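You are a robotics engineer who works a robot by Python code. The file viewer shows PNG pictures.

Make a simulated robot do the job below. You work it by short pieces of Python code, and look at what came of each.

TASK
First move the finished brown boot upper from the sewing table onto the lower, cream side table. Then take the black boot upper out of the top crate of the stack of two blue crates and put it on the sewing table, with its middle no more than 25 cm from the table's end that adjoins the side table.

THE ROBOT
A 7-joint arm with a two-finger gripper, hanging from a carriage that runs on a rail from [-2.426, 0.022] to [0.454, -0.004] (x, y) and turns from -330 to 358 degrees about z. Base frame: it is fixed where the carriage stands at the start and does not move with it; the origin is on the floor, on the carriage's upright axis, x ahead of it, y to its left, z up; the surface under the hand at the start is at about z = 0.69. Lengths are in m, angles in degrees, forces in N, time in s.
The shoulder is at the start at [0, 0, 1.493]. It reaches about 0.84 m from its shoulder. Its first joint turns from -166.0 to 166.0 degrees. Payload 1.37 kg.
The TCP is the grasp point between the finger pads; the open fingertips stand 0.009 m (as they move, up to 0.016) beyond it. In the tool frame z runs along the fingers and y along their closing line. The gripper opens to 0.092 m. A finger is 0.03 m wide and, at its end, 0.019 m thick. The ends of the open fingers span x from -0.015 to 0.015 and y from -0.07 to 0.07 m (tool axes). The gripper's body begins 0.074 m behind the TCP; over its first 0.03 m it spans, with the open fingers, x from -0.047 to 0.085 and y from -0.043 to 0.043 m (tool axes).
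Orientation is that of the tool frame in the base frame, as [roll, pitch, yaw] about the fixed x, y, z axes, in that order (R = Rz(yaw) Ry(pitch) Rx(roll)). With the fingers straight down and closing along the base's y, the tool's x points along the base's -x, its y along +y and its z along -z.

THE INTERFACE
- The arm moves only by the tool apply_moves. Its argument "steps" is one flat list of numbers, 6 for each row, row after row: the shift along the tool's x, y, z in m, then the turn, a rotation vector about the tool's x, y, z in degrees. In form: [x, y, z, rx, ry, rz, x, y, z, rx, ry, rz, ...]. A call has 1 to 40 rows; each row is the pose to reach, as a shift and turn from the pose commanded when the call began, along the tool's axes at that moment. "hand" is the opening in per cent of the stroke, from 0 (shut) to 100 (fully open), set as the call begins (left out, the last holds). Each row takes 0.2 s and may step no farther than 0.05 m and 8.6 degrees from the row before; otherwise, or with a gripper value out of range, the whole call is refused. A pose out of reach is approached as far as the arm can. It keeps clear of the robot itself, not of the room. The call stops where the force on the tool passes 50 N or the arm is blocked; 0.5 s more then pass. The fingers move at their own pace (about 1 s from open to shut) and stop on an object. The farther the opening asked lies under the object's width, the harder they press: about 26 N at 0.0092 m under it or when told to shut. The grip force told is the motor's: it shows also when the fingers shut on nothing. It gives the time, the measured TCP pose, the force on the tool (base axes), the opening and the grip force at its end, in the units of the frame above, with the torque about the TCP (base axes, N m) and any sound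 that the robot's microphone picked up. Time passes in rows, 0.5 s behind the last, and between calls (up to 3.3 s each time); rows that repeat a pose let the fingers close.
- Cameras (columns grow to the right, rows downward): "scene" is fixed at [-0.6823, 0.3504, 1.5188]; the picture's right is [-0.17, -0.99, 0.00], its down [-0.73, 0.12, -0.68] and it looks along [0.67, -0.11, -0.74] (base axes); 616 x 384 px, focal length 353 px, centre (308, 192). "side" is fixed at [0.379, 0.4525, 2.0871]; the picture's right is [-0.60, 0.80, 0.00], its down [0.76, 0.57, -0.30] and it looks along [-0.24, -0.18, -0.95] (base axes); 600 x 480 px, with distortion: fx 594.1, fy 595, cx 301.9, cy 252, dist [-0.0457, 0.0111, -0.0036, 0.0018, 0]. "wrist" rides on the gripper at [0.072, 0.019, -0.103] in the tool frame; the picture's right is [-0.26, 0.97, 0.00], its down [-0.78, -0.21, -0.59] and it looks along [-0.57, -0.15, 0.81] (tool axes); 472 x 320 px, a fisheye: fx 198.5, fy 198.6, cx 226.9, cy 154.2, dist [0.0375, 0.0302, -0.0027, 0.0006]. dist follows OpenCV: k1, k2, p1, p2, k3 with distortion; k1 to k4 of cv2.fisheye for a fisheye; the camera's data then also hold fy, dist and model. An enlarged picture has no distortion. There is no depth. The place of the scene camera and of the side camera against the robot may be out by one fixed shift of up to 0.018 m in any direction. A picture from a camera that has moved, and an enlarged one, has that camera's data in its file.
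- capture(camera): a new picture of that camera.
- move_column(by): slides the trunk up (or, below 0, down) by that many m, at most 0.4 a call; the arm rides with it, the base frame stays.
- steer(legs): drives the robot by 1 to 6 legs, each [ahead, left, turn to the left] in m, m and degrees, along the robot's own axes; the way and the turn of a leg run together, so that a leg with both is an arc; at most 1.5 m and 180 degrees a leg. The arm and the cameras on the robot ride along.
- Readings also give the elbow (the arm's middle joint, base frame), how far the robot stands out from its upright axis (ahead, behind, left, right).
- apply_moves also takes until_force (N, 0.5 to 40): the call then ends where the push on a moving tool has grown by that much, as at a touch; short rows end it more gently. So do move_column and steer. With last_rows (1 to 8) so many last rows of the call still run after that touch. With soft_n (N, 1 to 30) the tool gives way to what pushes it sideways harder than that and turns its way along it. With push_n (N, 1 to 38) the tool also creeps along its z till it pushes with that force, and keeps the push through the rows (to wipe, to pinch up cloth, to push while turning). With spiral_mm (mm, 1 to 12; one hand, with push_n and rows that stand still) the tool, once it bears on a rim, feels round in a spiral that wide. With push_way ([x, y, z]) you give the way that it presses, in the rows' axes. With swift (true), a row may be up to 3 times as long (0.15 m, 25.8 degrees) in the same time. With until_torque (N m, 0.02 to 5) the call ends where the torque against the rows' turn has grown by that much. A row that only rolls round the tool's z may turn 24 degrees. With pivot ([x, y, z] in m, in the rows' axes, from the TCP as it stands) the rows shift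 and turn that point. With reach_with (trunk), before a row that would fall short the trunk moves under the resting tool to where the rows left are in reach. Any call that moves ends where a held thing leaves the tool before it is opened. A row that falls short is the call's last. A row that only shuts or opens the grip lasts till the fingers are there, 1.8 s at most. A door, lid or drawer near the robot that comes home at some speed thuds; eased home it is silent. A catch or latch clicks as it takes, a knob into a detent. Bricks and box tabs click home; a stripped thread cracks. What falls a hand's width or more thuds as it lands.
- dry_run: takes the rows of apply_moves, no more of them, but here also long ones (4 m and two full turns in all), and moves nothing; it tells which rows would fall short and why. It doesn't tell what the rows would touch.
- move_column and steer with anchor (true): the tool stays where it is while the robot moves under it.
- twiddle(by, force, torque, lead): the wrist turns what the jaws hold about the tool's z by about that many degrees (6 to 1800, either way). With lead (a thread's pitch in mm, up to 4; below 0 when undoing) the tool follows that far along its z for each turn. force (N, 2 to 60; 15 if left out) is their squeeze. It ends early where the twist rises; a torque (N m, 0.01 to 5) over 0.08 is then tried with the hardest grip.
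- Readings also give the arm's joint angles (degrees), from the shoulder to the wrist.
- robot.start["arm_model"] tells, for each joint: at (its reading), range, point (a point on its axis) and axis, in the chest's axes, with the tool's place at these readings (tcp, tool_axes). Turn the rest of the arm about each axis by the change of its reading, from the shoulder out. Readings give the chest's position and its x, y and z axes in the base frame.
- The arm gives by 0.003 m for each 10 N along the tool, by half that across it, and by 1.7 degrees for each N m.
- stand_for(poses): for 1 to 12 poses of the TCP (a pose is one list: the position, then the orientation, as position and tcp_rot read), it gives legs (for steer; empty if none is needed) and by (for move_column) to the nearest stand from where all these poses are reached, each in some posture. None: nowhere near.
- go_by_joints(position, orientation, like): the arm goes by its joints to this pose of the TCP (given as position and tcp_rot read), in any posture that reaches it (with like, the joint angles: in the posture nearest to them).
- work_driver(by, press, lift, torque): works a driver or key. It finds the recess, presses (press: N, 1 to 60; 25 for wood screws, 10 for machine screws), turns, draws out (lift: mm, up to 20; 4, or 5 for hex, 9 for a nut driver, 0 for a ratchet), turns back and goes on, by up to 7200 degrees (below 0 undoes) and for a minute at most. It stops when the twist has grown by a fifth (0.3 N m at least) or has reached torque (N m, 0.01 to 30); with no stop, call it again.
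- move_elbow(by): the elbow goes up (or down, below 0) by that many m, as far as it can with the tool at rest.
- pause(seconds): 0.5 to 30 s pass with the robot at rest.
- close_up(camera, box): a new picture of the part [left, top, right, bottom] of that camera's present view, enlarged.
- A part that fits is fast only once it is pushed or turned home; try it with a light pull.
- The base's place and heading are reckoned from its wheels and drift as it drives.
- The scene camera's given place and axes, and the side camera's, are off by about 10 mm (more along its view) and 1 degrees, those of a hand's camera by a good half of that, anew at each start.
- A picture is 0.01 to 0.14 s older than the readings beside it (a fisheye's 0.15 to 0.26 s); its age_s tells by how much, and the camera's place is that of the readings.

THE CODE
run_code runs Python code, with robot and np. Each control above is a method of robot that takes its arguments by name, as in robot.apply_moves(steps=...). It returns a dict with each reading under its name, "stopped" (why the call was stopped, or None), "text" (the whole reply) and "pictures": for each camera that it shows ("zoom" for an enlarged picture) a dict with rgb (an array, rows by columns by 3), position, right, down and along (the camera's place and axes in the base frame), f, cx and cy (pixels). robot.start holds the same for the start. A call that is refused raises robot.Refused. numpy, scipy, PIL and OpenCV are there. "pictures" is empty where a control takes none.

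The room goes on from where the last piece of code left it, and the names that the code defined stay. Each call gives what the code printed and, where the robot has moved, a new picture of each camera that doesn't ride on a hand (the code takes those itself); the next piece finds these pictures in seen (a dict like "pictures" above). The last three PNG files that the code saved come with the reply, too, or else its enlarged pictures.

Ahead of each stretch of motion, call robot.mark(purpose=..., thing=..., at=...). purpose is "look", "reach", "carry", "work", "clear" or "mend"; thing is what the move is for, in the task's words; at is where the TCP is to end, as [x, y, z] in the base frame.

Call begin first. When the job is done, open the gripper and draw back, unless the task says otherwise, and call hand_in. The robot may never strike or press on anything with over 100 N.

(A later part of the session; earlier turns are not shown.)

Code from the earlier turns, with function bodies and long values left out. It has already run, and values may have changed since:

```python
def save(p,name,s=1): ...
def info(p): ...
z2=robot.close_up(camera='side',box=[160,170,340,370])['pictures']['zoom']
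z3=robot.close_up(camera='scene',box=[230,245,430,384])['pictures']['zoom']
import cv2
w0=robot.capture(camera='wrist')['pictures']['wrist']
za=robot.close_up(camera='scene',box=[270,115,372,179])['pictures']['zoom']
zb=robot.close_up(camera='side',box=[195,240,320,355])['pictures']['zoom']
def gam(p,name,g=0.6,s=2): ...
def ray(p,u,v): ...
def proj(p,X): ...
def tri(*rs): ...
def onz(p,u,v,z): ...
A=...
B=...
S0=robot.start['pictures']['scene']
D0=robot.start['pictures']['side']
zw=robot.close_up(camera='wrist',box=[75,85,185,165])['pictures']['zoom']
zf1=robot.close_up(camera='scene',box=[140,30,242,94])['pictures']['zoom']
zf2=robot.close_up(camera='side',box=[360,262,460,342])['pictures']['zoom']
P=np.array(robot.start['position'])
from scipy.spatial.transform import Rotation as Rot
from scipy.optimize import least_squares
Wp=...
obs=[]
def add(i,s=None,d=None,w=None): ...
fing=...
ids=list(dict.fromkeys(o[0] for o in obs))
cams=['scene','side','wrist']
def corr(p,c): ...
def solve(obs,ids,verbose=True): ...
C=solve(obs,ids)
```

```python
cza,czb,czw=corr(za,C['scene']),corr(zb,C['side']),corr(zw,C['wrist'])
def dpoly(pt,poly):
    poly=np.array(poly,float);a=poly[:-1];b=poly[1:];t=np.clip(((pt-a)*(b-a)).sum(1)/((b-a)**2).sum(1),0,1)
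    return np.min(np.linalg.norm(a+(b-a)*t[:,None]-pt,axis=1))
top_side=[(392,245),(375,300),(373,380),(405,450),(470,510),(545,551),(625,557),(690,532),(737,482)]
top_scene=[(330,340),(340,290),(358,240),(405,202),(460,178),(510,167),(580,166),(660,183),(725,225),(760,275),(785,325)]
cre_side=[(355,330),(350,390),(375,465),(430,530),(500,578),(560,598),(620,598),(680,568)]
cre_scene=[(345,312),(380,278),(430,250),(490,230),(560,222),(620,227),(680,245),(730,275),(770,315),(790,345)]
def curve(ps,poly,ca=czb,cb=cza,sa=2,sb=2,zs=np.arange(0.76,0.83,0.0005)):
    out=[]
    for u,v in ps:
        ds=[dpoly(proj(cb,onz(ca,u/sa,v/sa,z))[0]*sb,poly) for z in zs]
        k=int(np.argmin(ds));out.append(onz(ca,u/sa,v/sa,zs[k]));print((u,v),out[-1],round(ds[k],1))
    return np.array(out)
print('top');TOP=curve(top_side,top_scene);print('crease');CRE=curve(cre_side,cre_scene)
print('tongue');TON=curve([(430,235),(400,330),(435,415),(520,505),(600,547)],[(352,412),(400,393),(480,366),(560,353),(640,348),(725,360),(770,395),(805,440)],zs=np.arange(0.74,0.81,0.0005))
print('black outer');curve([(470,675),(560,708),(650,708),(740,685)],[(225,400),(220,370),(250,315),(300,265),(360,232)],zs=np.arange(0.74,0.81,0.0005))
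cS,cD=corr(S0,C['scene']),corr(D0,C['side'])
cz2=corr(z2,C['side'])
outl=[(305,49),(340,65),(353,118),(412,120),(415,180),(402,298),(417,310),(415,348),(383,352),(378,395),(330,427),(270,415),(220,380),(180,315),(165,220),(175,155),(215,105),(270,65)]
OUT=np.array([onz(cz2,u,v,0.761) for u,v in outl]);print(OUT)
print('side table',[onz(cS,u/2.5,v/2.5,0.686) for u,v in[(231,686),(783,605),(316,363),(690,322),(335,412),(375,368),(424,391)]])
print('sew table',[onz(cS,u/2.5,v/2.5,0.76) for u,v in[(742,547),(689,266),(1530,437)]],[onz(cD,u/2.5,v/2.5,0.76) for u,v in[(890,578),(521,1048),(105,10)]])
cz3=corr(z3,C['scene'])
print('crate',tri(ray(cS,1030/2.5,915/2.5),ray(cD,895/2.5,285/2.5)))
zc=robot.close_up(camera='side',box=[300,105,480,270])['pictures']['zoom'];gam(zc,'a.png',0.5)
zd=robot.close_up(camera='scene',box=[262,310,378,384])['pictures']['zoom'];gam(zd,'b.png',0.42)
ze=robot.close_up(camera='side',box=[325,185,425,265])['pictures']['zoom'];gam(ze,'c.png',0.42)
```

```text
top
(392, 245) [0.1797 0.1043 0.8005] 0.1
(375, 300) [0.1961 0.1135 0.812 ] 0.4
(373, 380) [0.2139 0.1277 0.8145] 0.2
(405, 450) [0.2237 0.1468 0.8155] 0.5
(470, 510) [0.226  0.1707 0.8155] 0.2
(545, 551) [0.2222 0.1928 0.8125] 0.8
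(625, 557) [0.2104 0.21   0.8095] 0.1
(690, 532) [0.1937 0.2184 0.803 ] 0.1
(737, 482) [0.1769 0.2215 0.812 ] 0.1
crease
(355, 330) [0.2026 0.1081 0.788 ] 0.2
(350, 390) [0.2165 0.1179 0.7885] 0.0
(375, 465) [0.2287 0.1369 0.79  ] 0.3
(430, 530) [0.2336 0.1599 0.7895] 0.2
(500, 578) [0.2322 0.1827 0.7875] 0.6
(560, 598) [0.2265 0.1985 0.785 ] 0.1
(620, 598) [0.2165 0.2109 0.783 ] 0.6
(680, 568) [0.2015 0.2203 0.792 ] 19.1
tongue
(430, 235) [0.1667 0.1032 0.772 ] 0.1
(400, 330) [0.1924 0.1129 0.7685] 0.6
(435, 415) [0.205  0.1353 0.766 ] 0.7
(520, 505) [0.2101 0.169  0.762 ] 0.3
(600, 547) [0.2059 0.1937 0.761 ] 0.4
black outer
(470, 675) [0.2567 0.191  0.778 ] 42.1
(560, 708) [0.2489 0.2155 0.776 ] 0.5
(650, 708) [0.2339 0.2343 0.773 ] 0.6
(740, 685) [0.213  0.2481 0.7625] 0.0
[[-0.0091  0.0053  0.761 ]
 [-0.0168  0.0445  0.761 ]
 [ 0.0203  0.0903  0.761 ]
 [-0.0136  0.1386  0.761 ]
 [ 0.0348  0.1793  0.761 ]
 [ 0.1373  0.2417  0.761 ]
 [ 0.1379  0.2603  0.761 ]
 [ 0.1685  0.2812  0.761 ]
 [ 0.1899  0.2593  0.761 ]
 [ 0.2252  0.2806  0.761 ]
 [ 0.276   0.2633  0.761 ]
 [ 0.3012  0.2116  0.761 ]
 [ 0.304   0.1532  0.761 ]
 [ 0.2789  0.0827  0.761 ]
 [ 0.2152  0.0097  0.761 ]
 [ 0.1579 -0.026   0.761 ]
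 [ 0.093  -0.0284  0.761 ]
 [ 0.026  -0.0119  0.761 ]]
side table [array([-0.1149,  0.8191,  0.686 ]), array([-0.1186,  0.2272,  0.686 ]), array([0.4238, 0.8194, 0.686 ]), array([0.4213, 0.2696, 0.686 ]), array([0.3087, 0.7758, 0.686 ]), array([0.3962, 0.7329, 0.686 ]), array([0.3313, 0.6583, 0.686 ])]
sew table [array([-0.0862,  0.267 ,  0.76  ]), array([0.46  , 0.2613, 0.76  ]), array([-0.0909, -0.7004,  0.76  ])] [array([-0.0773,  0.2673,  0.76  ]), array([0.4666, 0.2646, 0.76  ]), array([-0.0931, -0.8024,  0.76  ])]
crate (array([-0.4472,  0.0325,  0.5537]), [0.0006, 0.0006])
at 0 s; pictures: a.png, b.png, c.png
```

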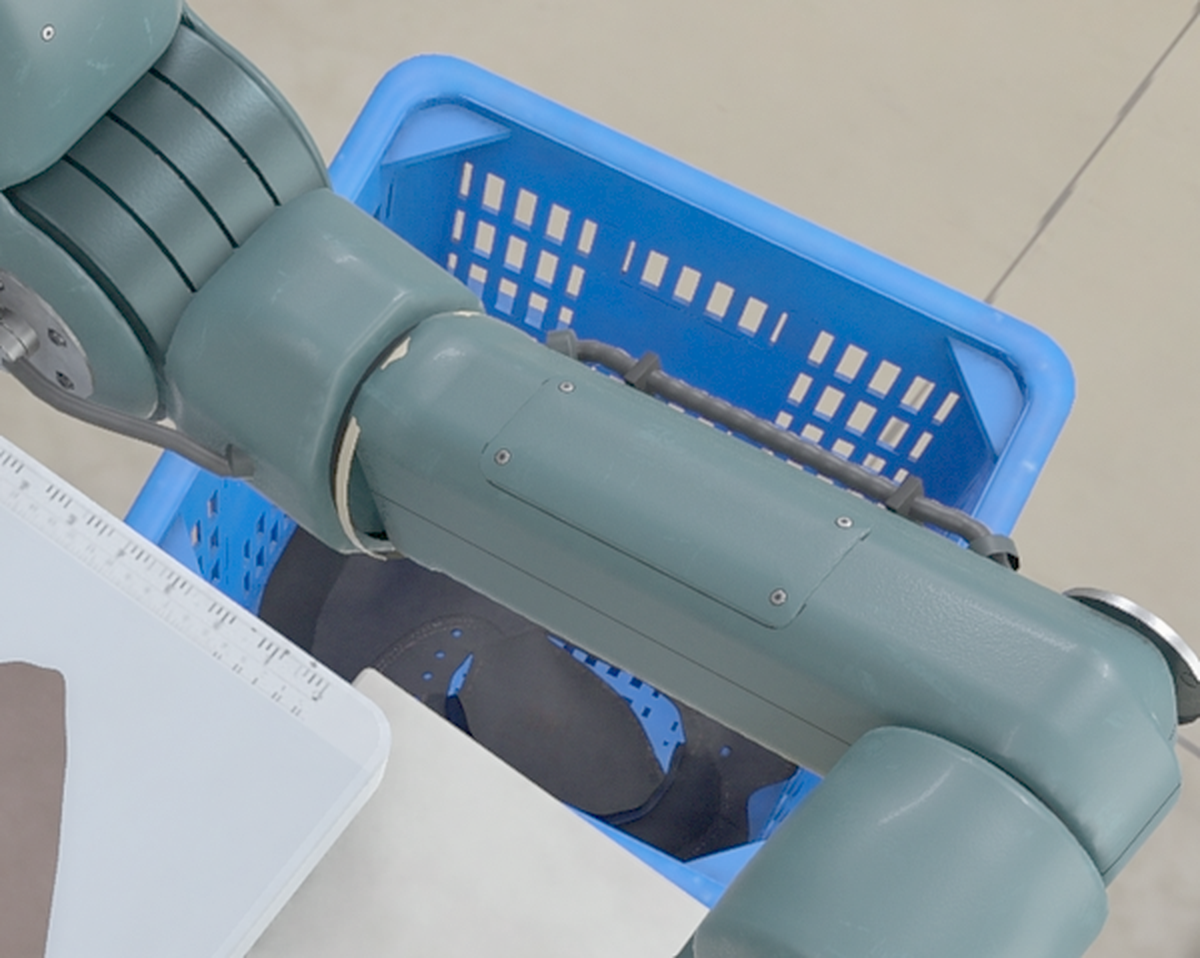

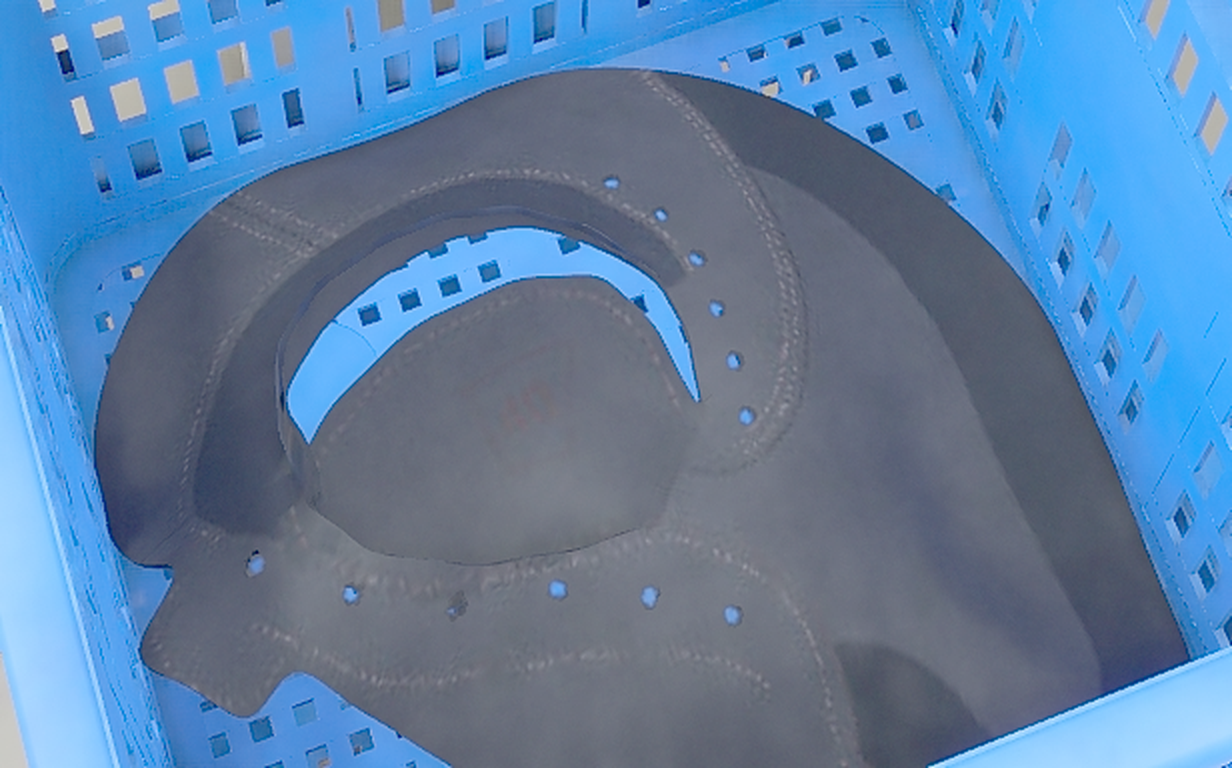

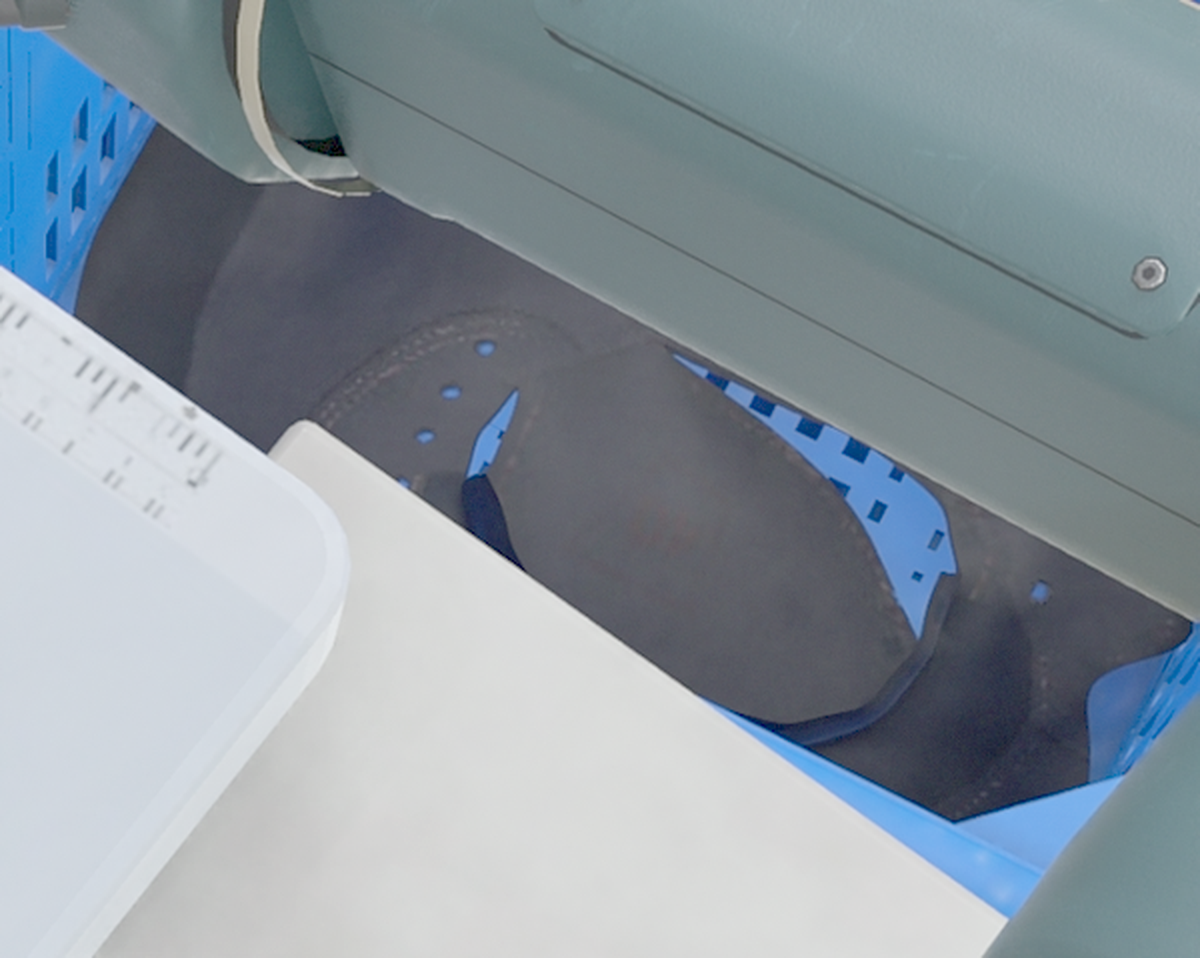

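```python
from scipy.spatial.transform import Slerp
AM=robot.start['arm_model']
def fk(q,chest,axes=np.eye(3)):
    pts=np.array(AM['point']+[AM['tcp']],float);ax=np.array(AM['axis'],float);T=np.array(AM['tool_axes'],float).T
    for i in range(7):
        R=Rot.from_rotvec(ax[i]/np.linalg.norm(ax[i])*np.radians(q[i]-AM['at'][i])).as_matrix()
        pts[i+1:]=(pts[i+1:]-pts[i])@R.T+pts[i];ax[i+1:]=ax[i+1:]@R.T;T=R@T
    M=np.array(axes).T
    return pts@M.T+chest,M@T
def ik(p,R,chest,q0):
    q0=np.array(q0,float)
    def f(q):
        pts,T=fk(q,chest);return np.r_[(pts[-1]-p)*1000,Rot.from_matrix(T@R.as_matrix().T).as_rotvec()*300,(q-q0)*0.01]
    rg=np.array(AM['range']);s=least_squares(f,np.clip(q0,rg[:,0]+.01,rg[:,1]-.01),bounds=(rg[:,0],rg[:,1]));return s.x,np.linalg.norm(s.fun[:6])
last=robot.start
def pose(r=None):
    r=r or last;return np.array(r['position']),Rot.from_euler('xyz',r['tcp_rot'],degrees=True)
def grip_rot(n_deg,tilt):
    # n: outward normal of collar; tool y points inward, tool top leans inward
    n=np.array([np.cos(np.radians(n_deg)),np.sin(np.radians(n_deg)),0]);t=np.radians(tilt)
    z=n*np.sin(t)+np.array([0,0,-np.cos(t)]);y=-n*np.cos(t)+np.array([0,0,-np.sin(t)])
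    return Rot.from_matrix(np.stack([np.cross(y,z),y,z],1))
def path(wps,v=0.04,w=7.5,blend=1.5,start=None):
    p0,R0=start or pose();Ps=np.array([p0]+[np.array(a,float) for a,_ in wps]);Rs=Rot.concatenate([R0]+[b for _,b in wps])
    L=[max(np.linalg.norm(Ps[i+1]-Ps[i])/v,np.degrees((Rs[i].inv()*Rs[i+1]).magnitude())/w,1e-3) for i in range(len(wps))]
    S=np.r_[0,np.cumsum(L)];sl=Slerp(S,Rs);tot=S[-1]
    n=int(np.ceil(tot+1.5));sp=np.minimum(1,np.minimum(np.arange(n)+1,n-np.arange(n))/2.4);s=np.cumsum(sp)/sp.sum()*tot
    out=[]
    for si in s:
        b=max(0,min(blend,si,tot-si));ss=np.clip(si+np.linspace(-b,b,11),0,tot)
        out.append((np.stack([np.interp(ss,S,Ps[:,k]) for k in range(3)],1).mean(0),sl(ss).mean()))
    return out
def rows(ps,start=None):
    p0,R0=start or pose();st=[]
    for p,R in ps: st+=list(R0.inv().apply(p-p0))+list((R0.inv()*R).as_rotvec(degrees=True))
    return [float(x) for x in st]
def show(r):
    global last;last=r
    print({k:r.get(k) for k in('stopped','t','position','tcp_rot','wrist_force','moment','width','grip_force','joint angles','elbow','chest position')})
    for l in r['text'].split('\n'):
        if l.split(':')[0] not in r: print('  >',l)
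    return r
def go(wps,v=0.04,w=7.5,blend=1.5,**k): return show(robot.apply_moves(steps=rows(path(wps,v,w,blend)),**k))
Rg=grip_rot(0,15);G=np.array([0.2282,0.165,0.807])
q=robot.start['joint angles']
for p,ch in[(G-0.075*Rg.apply([0,0,1]),1.27),(G,1.27),(np.array([0.2,0.515,0.86]),1.27)]:
    q,e=ik(p,Rg,np.array([0,0,ch]),q);print(q,e);print(fk(q,np.array([0,0,ch]))[0])
up=np.array([0,0,0.22])
print(robot.dry_run(steps=rows(path([(G-0.075*Rg.apply([0,0,1])+up,Rg),(G+up,Rg),(G+up+[0,0,0.05],Rg),(np.array([0.2,0.515,0.86])+up,Rg)])))['text'])
```

```text
[ -62.6595  -10.4774   -6.9594  139.3972  -14.6082 -114.2389  -34.262 ] 0.00455933538932627
[[ 0.      0.      1.3683]
 [ 0.      0.      1.27  ]
 [-0.013  -0.0252  1.1167]
 [-0.0191 -0.037   0.9575]
 [ 0.0257  0.0498  0.9771]
 [ 0.1512  0.165   1.0949]
 [ 0.1692  0.165   1.0272]
 [ 0.2088  0.165   0.8794]]
[-58.4246 -10.4047 -12.0391 129.1785 -12.8879 -98.5371 -34.4111] 0.0006028531743349397
[[ 0.      0.      1.3683]
 [ 0.      0.      1.27  ]
 [-0.0148 -0.024   1.1167]
 [-0.0289 -0.0471  0.9592]
 [ 0.0231  0.0376  0.9525]
 [ 0.1706  0.165   1.0224]
 [ 0.1886  0.165   0.9548]
 [ 0.2282  0.165   0.807 ]]
[-80.8263  50.0069 -14.0169  60.0462 -14.8356 -93.4761 -10.4095] 0.0065912152107621405
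[[0.     0.     1.3683]
 [0.     0.     1.27  ]
 [0.019  0.1179 1.1698]
 [0.0382 0.2363 1.0643]
 [0.0535 0.3315 1.0392]
 [0.1423 0.515  1.0754]
 [0.1604 0.515  1.0078]
 [0.2    0.515  0.86  ]]
every row is in reach
at 0 s; pictures: scene, side
```

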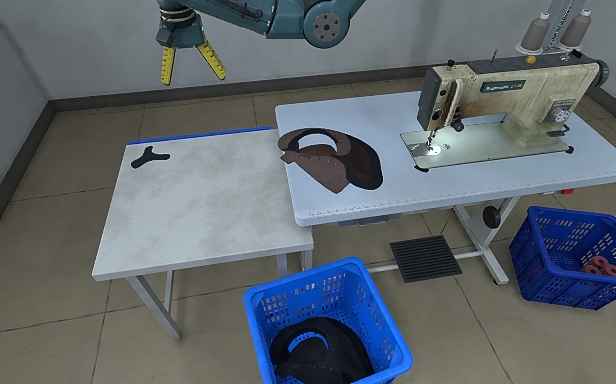

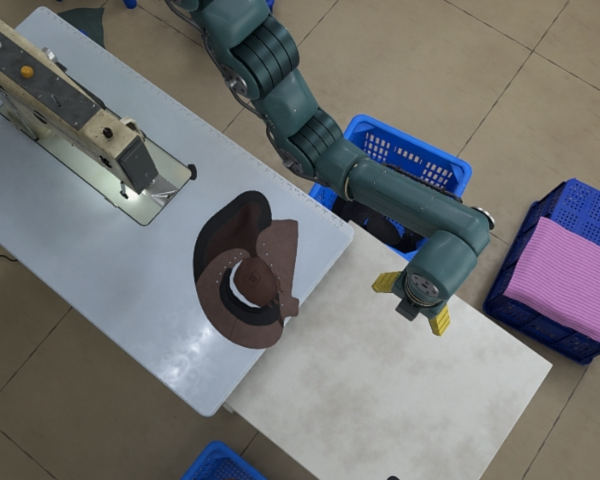

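```python
robot.mark(purpose='reach',thing='brown boot upper',at=[float(x) for x in G])
show(robot.move_column(by=-0.21))
pre=G-0.06*Rg.apply([0,0,1])
r=go([(G-0.085*Rg.apply([0,0,1])+[0,0.02,0],Rg),(pre,Rg)],hand=50)
w1=robot.capture(camera='wrist')['pictures']['wrist'];gam(w1,'a.png',0.7,2.5)
cw1=corr(w1,C['wrist'])
print(proj(cw1,TOP)*2.5)
```

```text
{'stopped': None, 't': 3.1, 'position': [0.094, 0.4649, 0.8956], 'tcp_rot': [180.0, 0.0, 180.0], 'wrist_force': [-0.2, 0.0, -1.5], 'moment': [0.01, -0.03, 0.04], 'width': 0.0918, 'grip_force': 0.1, 'joint angles': [-86.0, 35.9, -9.9, 88.1, 0.0, -114.0, 86.0], 'elbow': [0.0144, 0.1872, 1.0314], 'chest position': [-0.0005, 0.0005, 1.2834]}
{'stopped': None, 't': 6.7, 'position': [0.2118, 0.1655, 0.8632], 'tcp_rot': [-165.1, -0.1, -90.0], 'wrist_force': [1.1, -0.4, 0.0], 'moment': [0.04, 0.01, 0.0], 'width': 0.0471, 'grip_force': 2.5, 'joint angles': [-62.0, -40.5, 41.3, 107.0, -13.3, -100.4, -31.3], 'elbow': [-0.0313, -0.0605, 1.0086], 'chest position': [-0.0006, 0.0004, 1.2834]}
[[677.8321  76.9714]
 [623.4966 123.9307]
 [574.1949 185.0614]
 [559.6379 249.8789]
 [572.6235 315.8612]
 [599.8963 363.0246]
 [641.6021 393.2029]
 [688.8856 397.1075]
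 [732.5532 416.74  ]]
at 7 s; pictures: scene, side, a.png
```

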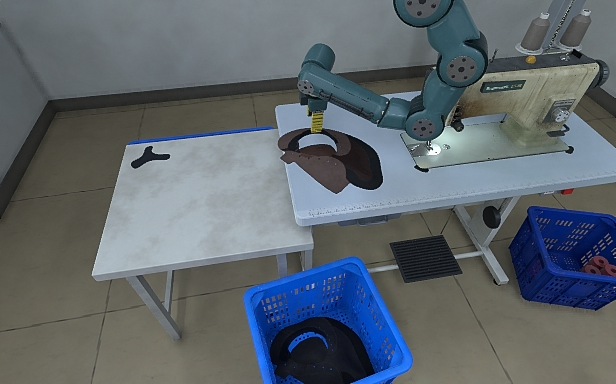

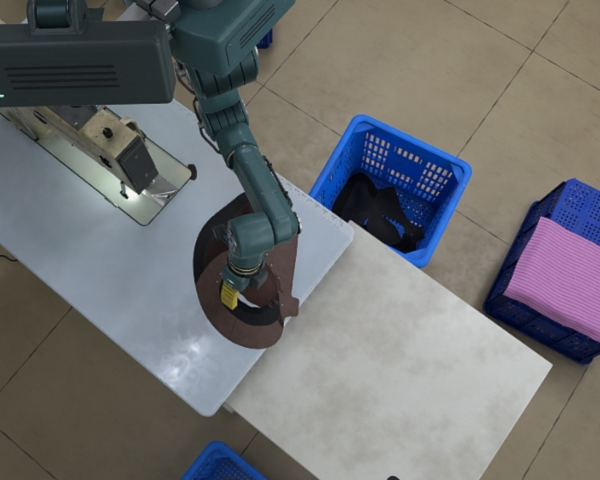

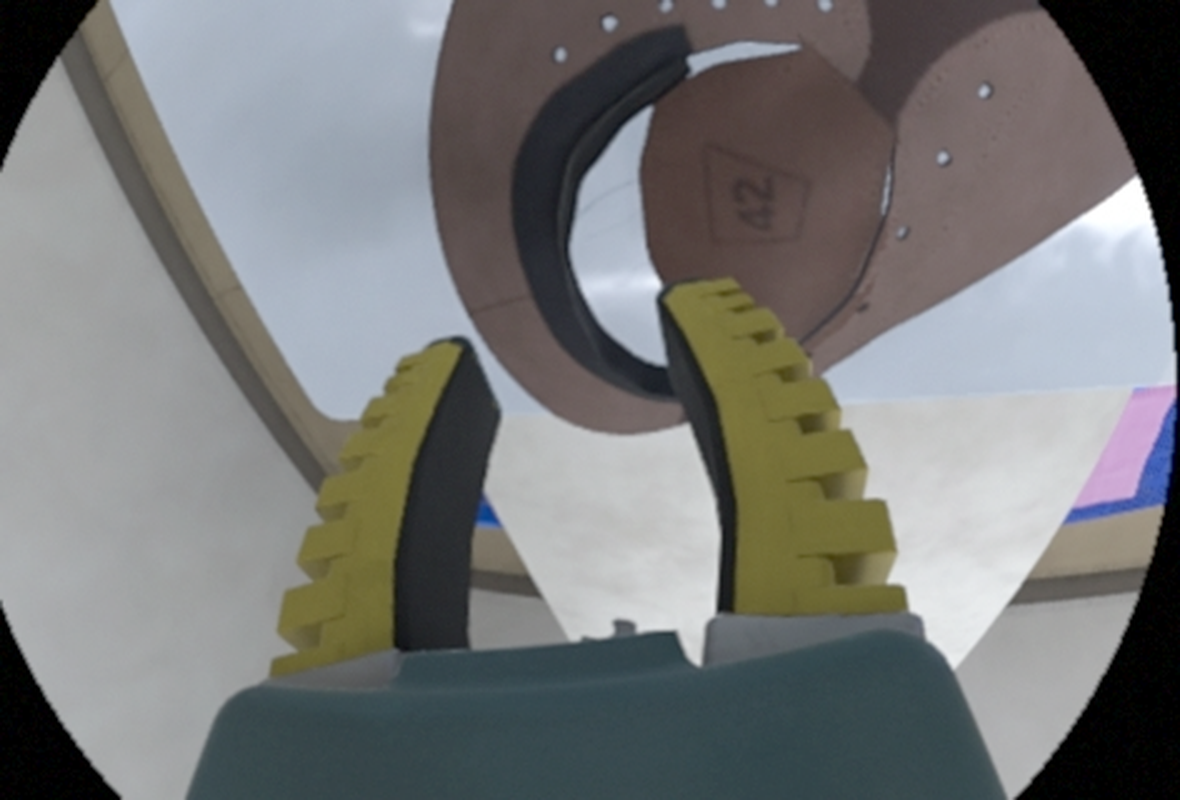

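```python
for i,uv in {5:(560,54),4:(609,22),3:(666,5),0:(825,4),7:(985,90),8:(943,157),9:(902,232),13:(473,313),15:(800,47)}.items():
    obs.append((i,'wrist',w1,uv[0]/2.5-.3,uv[1]/2.5-.3))
    
C2=solve(obs,ids)
p,R=pose()
print(proj(corr(w1,C2['wrist']),p+R.apply([[0.015,-0.0235,0.012],[0.015,0.0235,0.012],[-0.015,-0.0235,0.012],[-0.015,0.0235,0.012]]))*2.5)
ze=robot.close_up(camera='side',box=[328,168,428,258])['pictures']['zoom'];gam(ze,'c.png',0.42)
zc=robot.close_up(camera='side',box=[300,105,480,275])['pictures']['zoom'];gam(zc,'a.png',0.5)
```

```text
{'scene': array([0.0136, 0.0006, 0.002 , 0.001 , 0.0001, 0.0078]), 'side': array([-0.0084,  0.0103,  0.0031,  0.0101,  0.007 , -0.0053]), 'wrist': array([-0.0006,  0.0039,  0.0033,  0.0165, -0.005 ,  0.0018])} [0.0006 0.0154] 5.812987111043021 39.67269990669069
0 [0.1302 0.0899 0.7784]
1 [0.1462 0.0858 0.7775]
2 [0.1622 0.0845 0.7797]
3 [0.1787 0.0827 0.7817]
4 [0.1972 0.084  0.7817]
5 [0.2161 0.09   0.7813]
6 [0.081  0.1191 0.7829]
7 [0.0958 0.1398 0.7849]
8 [0.1098 0.1649 0.7854]
9 [0.1229 0.1954 0.781 ]
10 [0.1442 0.2206 0.7757]
11 [0.1668 0.2406 0.7704]
13 [0.3005 0.192  0.76  ]
14 [0.2494 0.0486 0.7592]
15 [0.1398 0.1021 0.7789]
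st_nl [-0.1178  0.8204  0.6861]
st_nr [-0.124   0.2289  0.6862]
yellow [ 0.1449 -0.4464  1.032 ]
knob [ 0.1484 -0.2061  1.0453]
plate_far [ 0.2126 -0.1407  0.7618]
hinge [ 0.0344 -0.139   0.7593]
sew_far [0.4569 0.2606 0.7587]
[[469.8314 330.0705]
 [648.8346 285.4191]
 [507.8103 417.6039]
 [668.2653 382.3004]]
at 7 s; pictures: c.png, a.png
```

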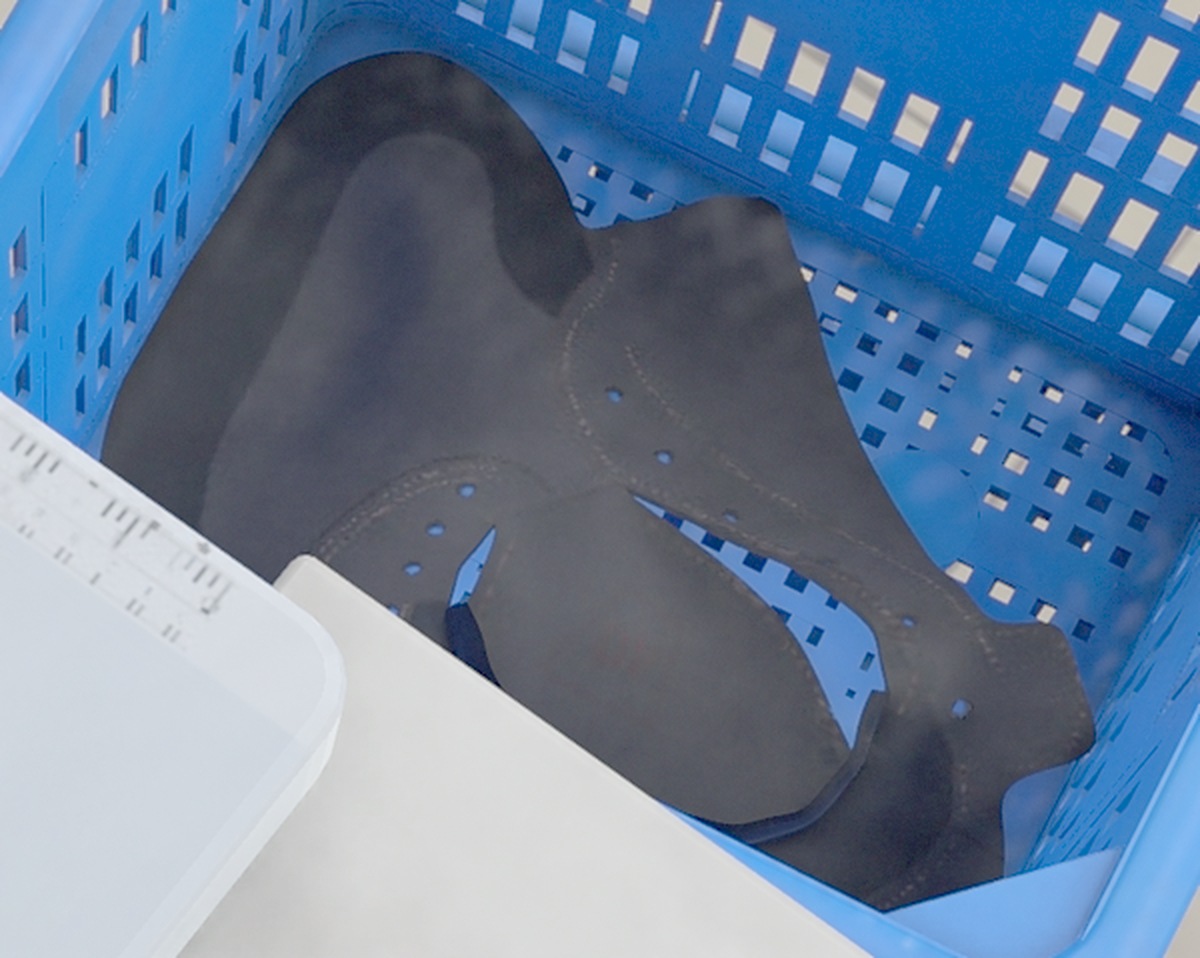

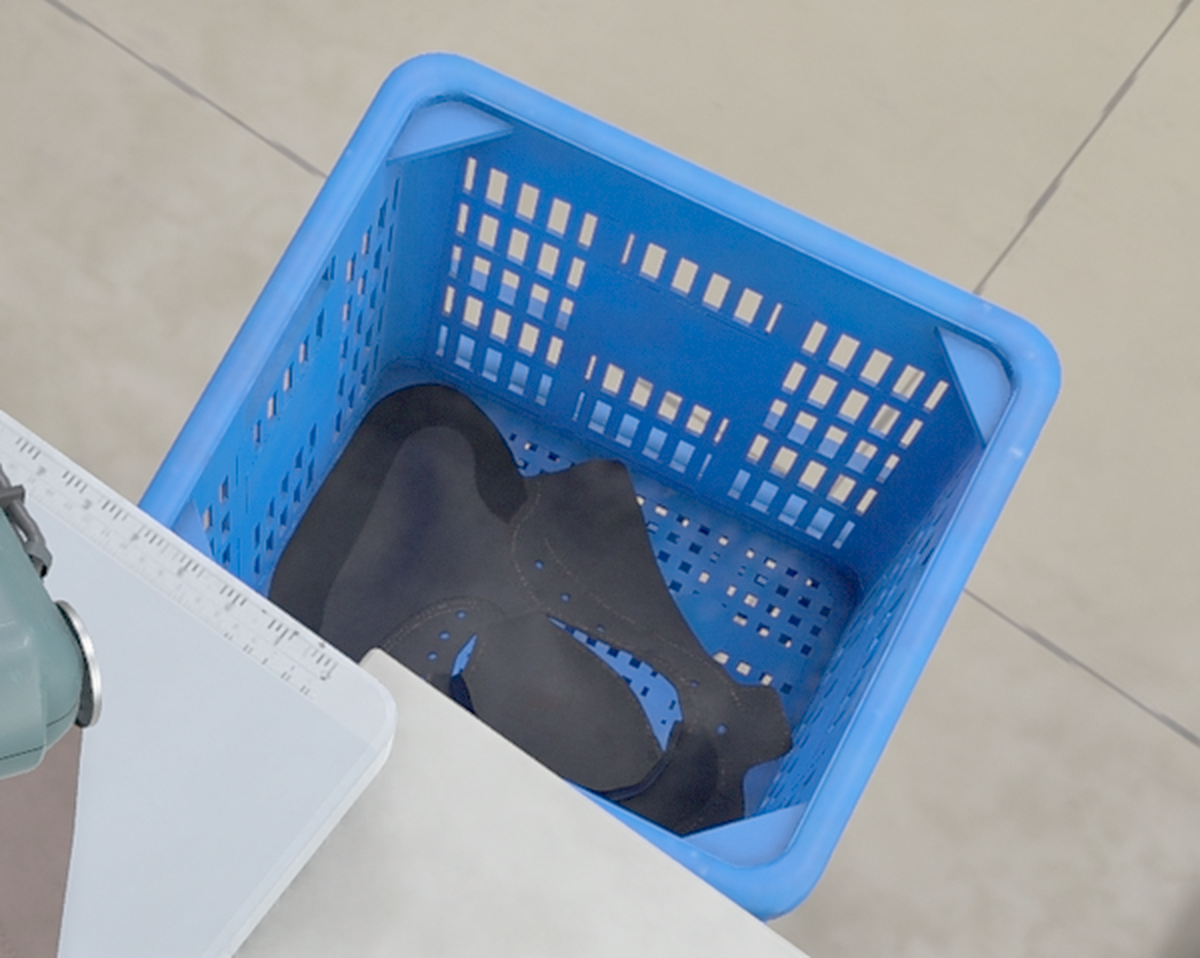

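```python
obs=[(o[0]-1,)+o[1:] if (o[2] is w1 and o[0] in(7,8,9)) else o for o in obs]
C=solve(obs,ids)
cza,czb=corr(za,C['scene']),corr(zb,C['side'])
TOP=curve(top_side,top_scene,czb,cza);CRE=curve(cre_side,cre_scene,czb,cza)
print(proj(corr(w1,C['wrist']),TOP)*2.5)
print(proj(corr(w1,C['wrist']),p+R.apply([[0.015,-0.0235,0.012],[0.015,0.0235,0.012],[-0.015,-0.0235,0.012],[-0.015,0.0235,0.012]]))*2.5)
```

```text
{'scene': array([ 0.0094, -0.0011,  0.0021,  0.0001,  0.0041,  0.0089]), 'side': array([-0.0046,  0.0052,  0.0014,  0.0056,  0.0032, -0.0036]), 'wrist': array([-0.0016,  0.0006,  0.0034,  0.009 , -0.0028, -0.0007])} [0.0015 0.0152] 0.41053453350852176 1.74884514158001
0 [0.1317 0.0887 0.7776]
1 [0.1479 0.0849 0.7768]
2 [0.1639 0.0835 0.779 ]
3 [0.1802 0.0815 0.7809]
4 [0.1987 0.0828 0.781 ]
5 [0.2174 0.0887 0.7805]
6 [0.0825 0.1184 0.7823]
7 [0.0976 0.1394 0.7841]
8 [0.1116 0.1646 0.7849]
9 [0.1247 0.195  0.7807]
10 [0.1457 0.22   0.7751]
11 [0.1684 0.2399 0.7697]
13 [0.3023 0.1909 0.7591]
14 [0.2513 0.0472 0.7583]
15 [0.1413 0.101  0.7781]
st_nl [-0.1151  0.8206  0.6853]
st_nr [-0.1217  0.2286  0.6854]
yellow [ 0.1448 -0.4476  1.0328]
knob [ 0.1484 -0.2069  1.0462]
plate_far [ 0.2145 -0.1424  0.7613]
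hinge [ 0.0363 -0.1403  0.7582]
sew_far [0.4595 0.2596 0.7581]
(392, 245) [0.1776 0.1039 0.7995] 0.1
(375, 300) [0.1941 0.1131 0.811 ] 0.4
(373, 380) [0.2119 0.1272 0.813 ] 0.2
(405, 450) [0.2217 0.1464 0.814 ] 0.6
(470, 510) [0.224  0.1703 0.814 ] 0.6
(545, 551) [0.2202 0.1923 0.8105] 0.5
(625, 557) [0.2083 0.2096 0.808 ] 0.1
(690, 532) [0.1916 0.2179 0.8015] 0.1
(737, 482) [0.1748 0.2211 0.8105] 0.2
(355, 330) [0.2003 0.1076 0.7865] 0.1
(350, 390) [0.2143 0.1174 0.787 ] 0.0
(375, 465) [0.2265 0.1364 0.7885] 0.5
(430, 530) [0.2314 0.1594 0.788 ] 0.2
(500, 578) [0.23   0.1822 0.7855] 0.6
(560, 598) [0.2243 0.198  0.7835] 0.5
(620, 598) [0.2143 0.2105 0.7815] 0.3
(680, 568) [0.1993 0.2199 0.7905] 19.2
[[686.148   75.0512]
 [632.0084 121.7052]
 [582.8043 182.0288]
 [567.7554 247.0542]
 [580.235  313.3809]
 [607.467  359.8546]
 [648.5839 391.2475]
 [695.7572 395.1899]
 [739.5481 414.5538]]
[[472.4456 338.4187]
 [652.3739 294.7971]
 [510.1125 424.8362]
 [670.7599 390.4722]]
at 7 s; pictures: none, as the robot has not moved
```

```python
G=np.array([0.226,0.164,0.806])
robot.mark(purpose='reach',thing='brown boot upper',at=[float(x) for x in G])
r=go([(G,Rg)],v=0.02)
if r['stopped'] is None and np.linalg.norm(r['wrist_force'])<6:
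    r=show(robot.apply_moves(steps=[0]*6,hand=0))
w2=robot.capture(camera='wrist')['pictures']['wrist'];gam(w2,'a.png',0.7,2.5)
gam(robot.close_up(camera='scene',box=[260,100,400,200])['pictures']['zoom'],'b.png',0.7,1.5)
```

```text
{'stopped': None, 't': 8.0, 'position': [0.2253, 0.1647, 0.8069], 'tcp_rot': [-165.1, -0.2, -90.1], 'wrist_force': [-0.6, -0.1, 1.0], 'moment': [0.03, 0.0, 0.0], 'width': 0.0471, 'grip_force': 2.1, 'joint angles': [-58.8, -37.2, 36.0, 99.3, -12.8, -90.4, -32.0], 'elbow': [-0.0316, -0.0533, 1.0033], 'chest position': [-0.0005, 0.0004, 1.2834]}
{'stopped': None, 't': 8.8, 'position': [0.2254, 0.1649, 0.807], 'tcp_rot': [-165.1, 0.4, -90.1], 'wrist_force': [0.2, 0.3, 0.5], 'moment': [0.0, 0.0, -0.02], 'width': 0.0, 'grip_force': 20.9, 'joint angles': [-58.6, -37.5, 35.9, 99.6, -12.5, -89.8, -32.1], 'elbow': [-0.0336, -0.0534, 1.0035], 'chest position': [-0.0005, 0.0005, 1.2834]}
at 9 s; pictures: scene, side, a.png, b.png
```

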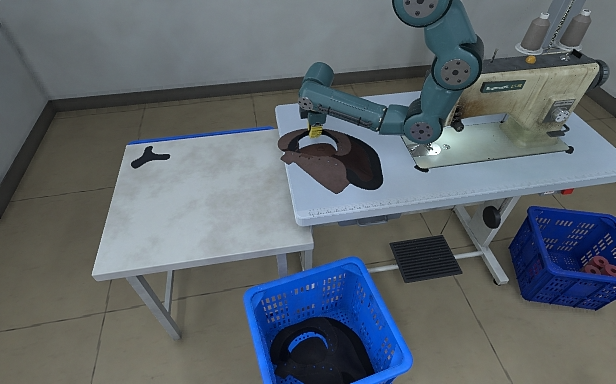

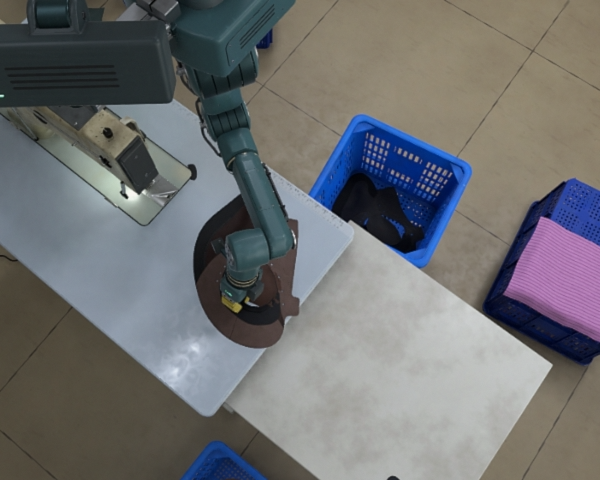

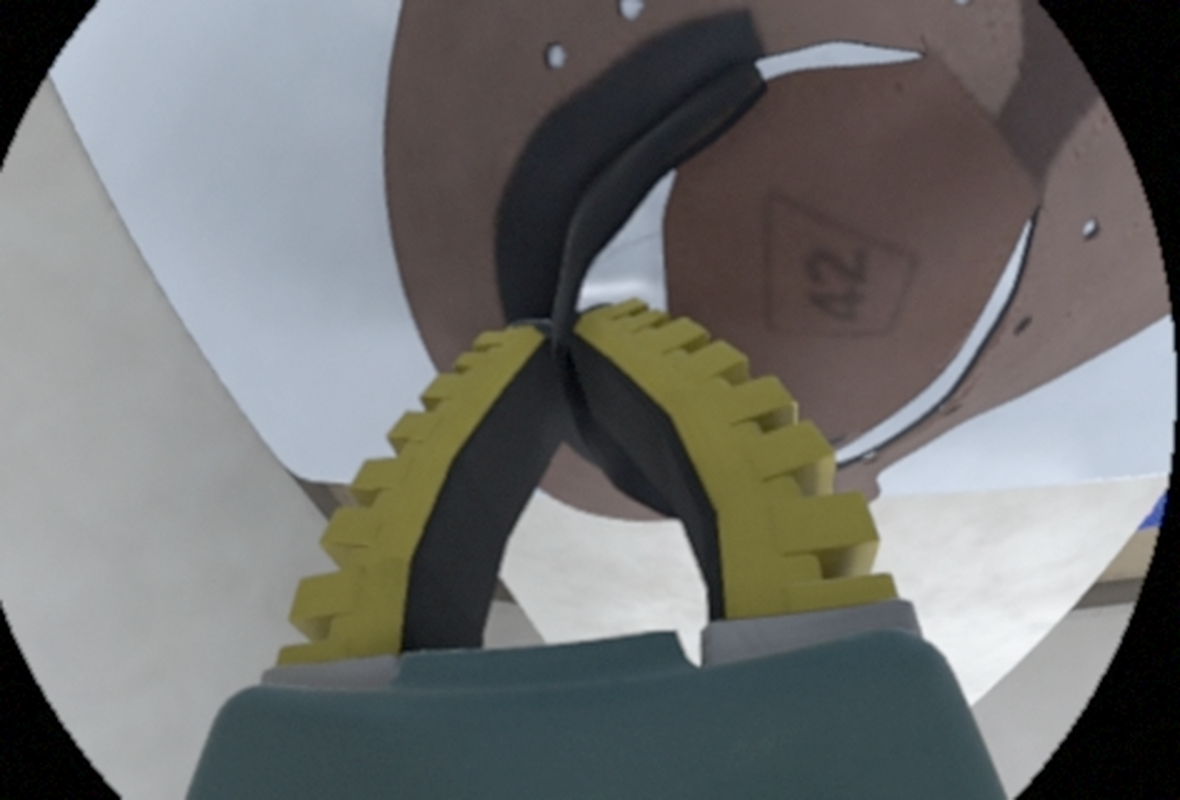

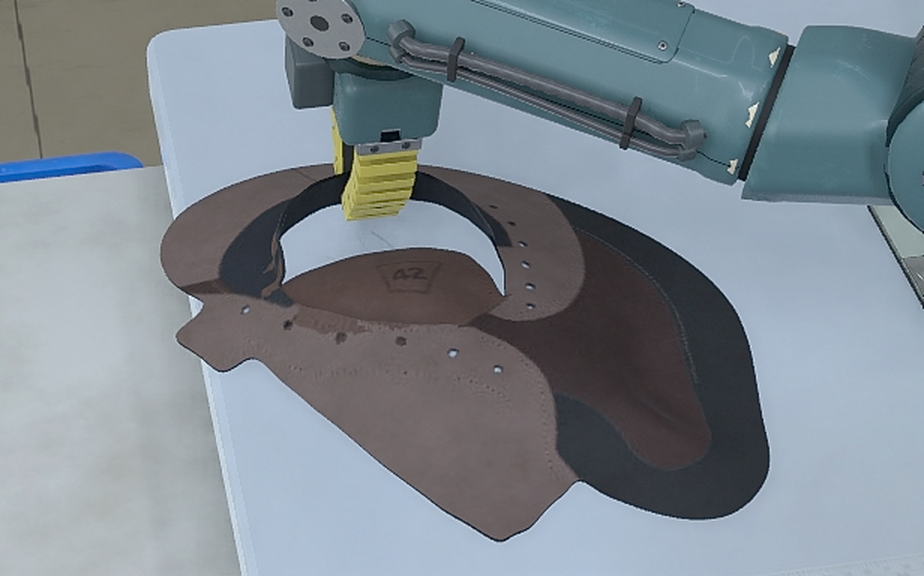

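```python
robot.mark(purpose='carry',thing='brown boot upper',at=[0.2,0.515,0.735])
r=go([(np.array([0.222,0.175,0.875]),Rg)],v=0.02)
w3=robot.capture(camera='wrist')['pictures']['wrist'];gam(w3,'a.png',0.7,2.5)
gam(robot.close_up(camera='scene',box=[260,90,400,200])['pictures']['zoom'],'b.png',0.7,1.5)
```

```text
{'stopped': None, 't': 10.2, 'position': [0.2218, 0.1746, 0.8734], 'tcp_rot': [-164.9, 0.1, -90.1], 'wrist_force': [0.2, -0.5, -0.4], 'moment': [0.02, -0.02, -0.01], 'width': 0.0, 'grip_force': 20.6, 'joint angles': [-60.9, -38.0, 42.8, 105.5, -13.4, -102.6, -32.8], 'elbow': [-0.0234, -0.0443, 1.0079], 'chest position': [-0.0006, 0.0004, 1.2834]}
at 10 s; pictures: scene, side, a.png, b.png
```

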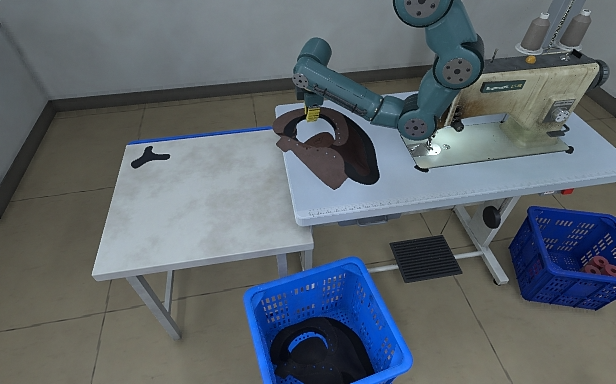

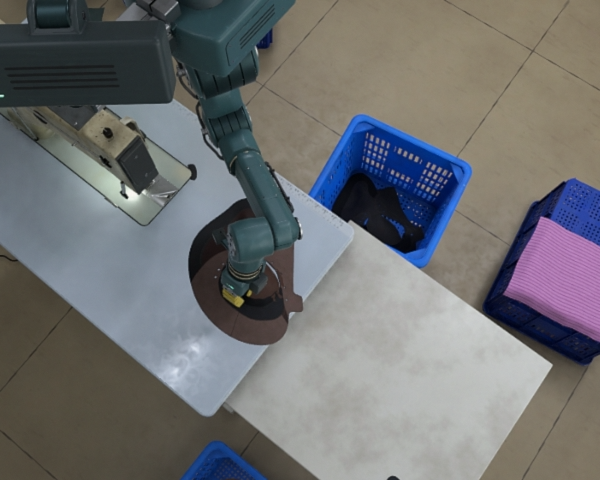

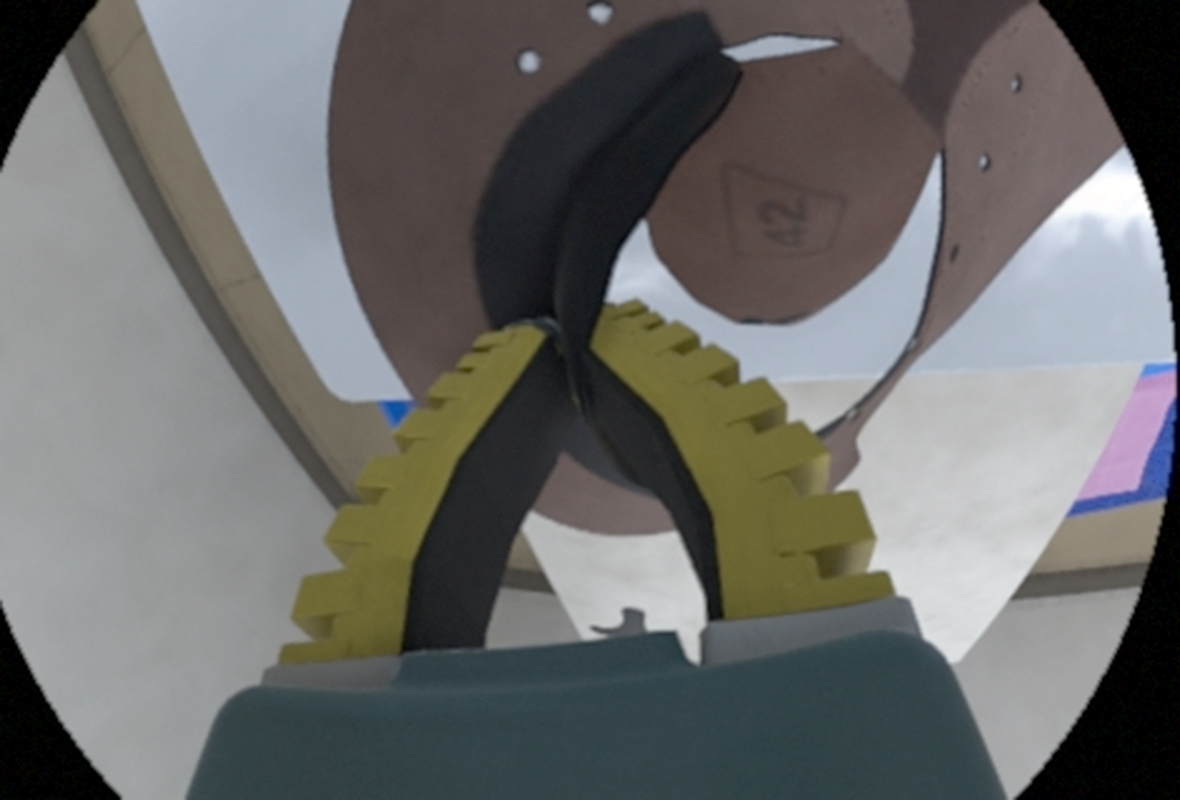

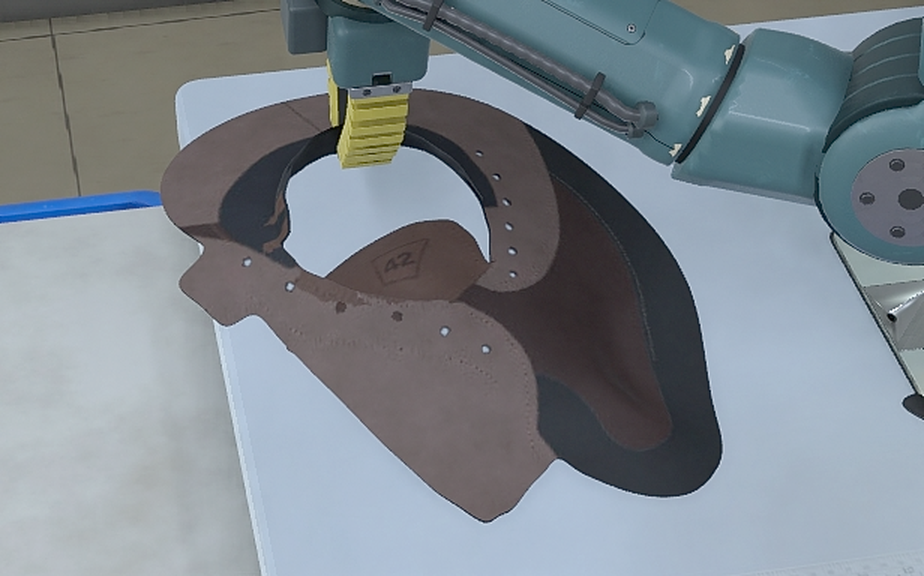

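```python
show(robot.move_column(by=0.10))
w3=robot.capture(camera='wrist')['pictures']['wrist'];gam(w3,'a.png',0.7,2.5)
h1=robot.close_up(camera='scene',box=[250,55,400,195])['pictures']['zoom'];gam(h1,'b.png',0.6,2)
h2=robot.close_up(camera='side',box=[165,185,325,355])['pictures']['zoom'];gam(h2,'c.png',0.6,2)
```

```text
{'stopped': None, 't': 11.9, 'position': [0.2224, 0.1734, 0.9726], 'tcp_rot': [-165.0, 0.0, -90.1], 'wrist_force': [0.6, 0.3, -0.7], 'moment': [0.02, -0.03, -0.01], 'width': 0.0, 'grip_force': 20.2, 'joint angles': [-60.8, -41.1, 47.7, 102.1, -13.3, -101.2, -32.5], 'elbow': [-0.0231, -0.0389, 1.1133], 'chest position': [0.0009, 0.0005, 1.3826]}
at 13 s; pictures: scene, side, a.png, b.png, c.png
```

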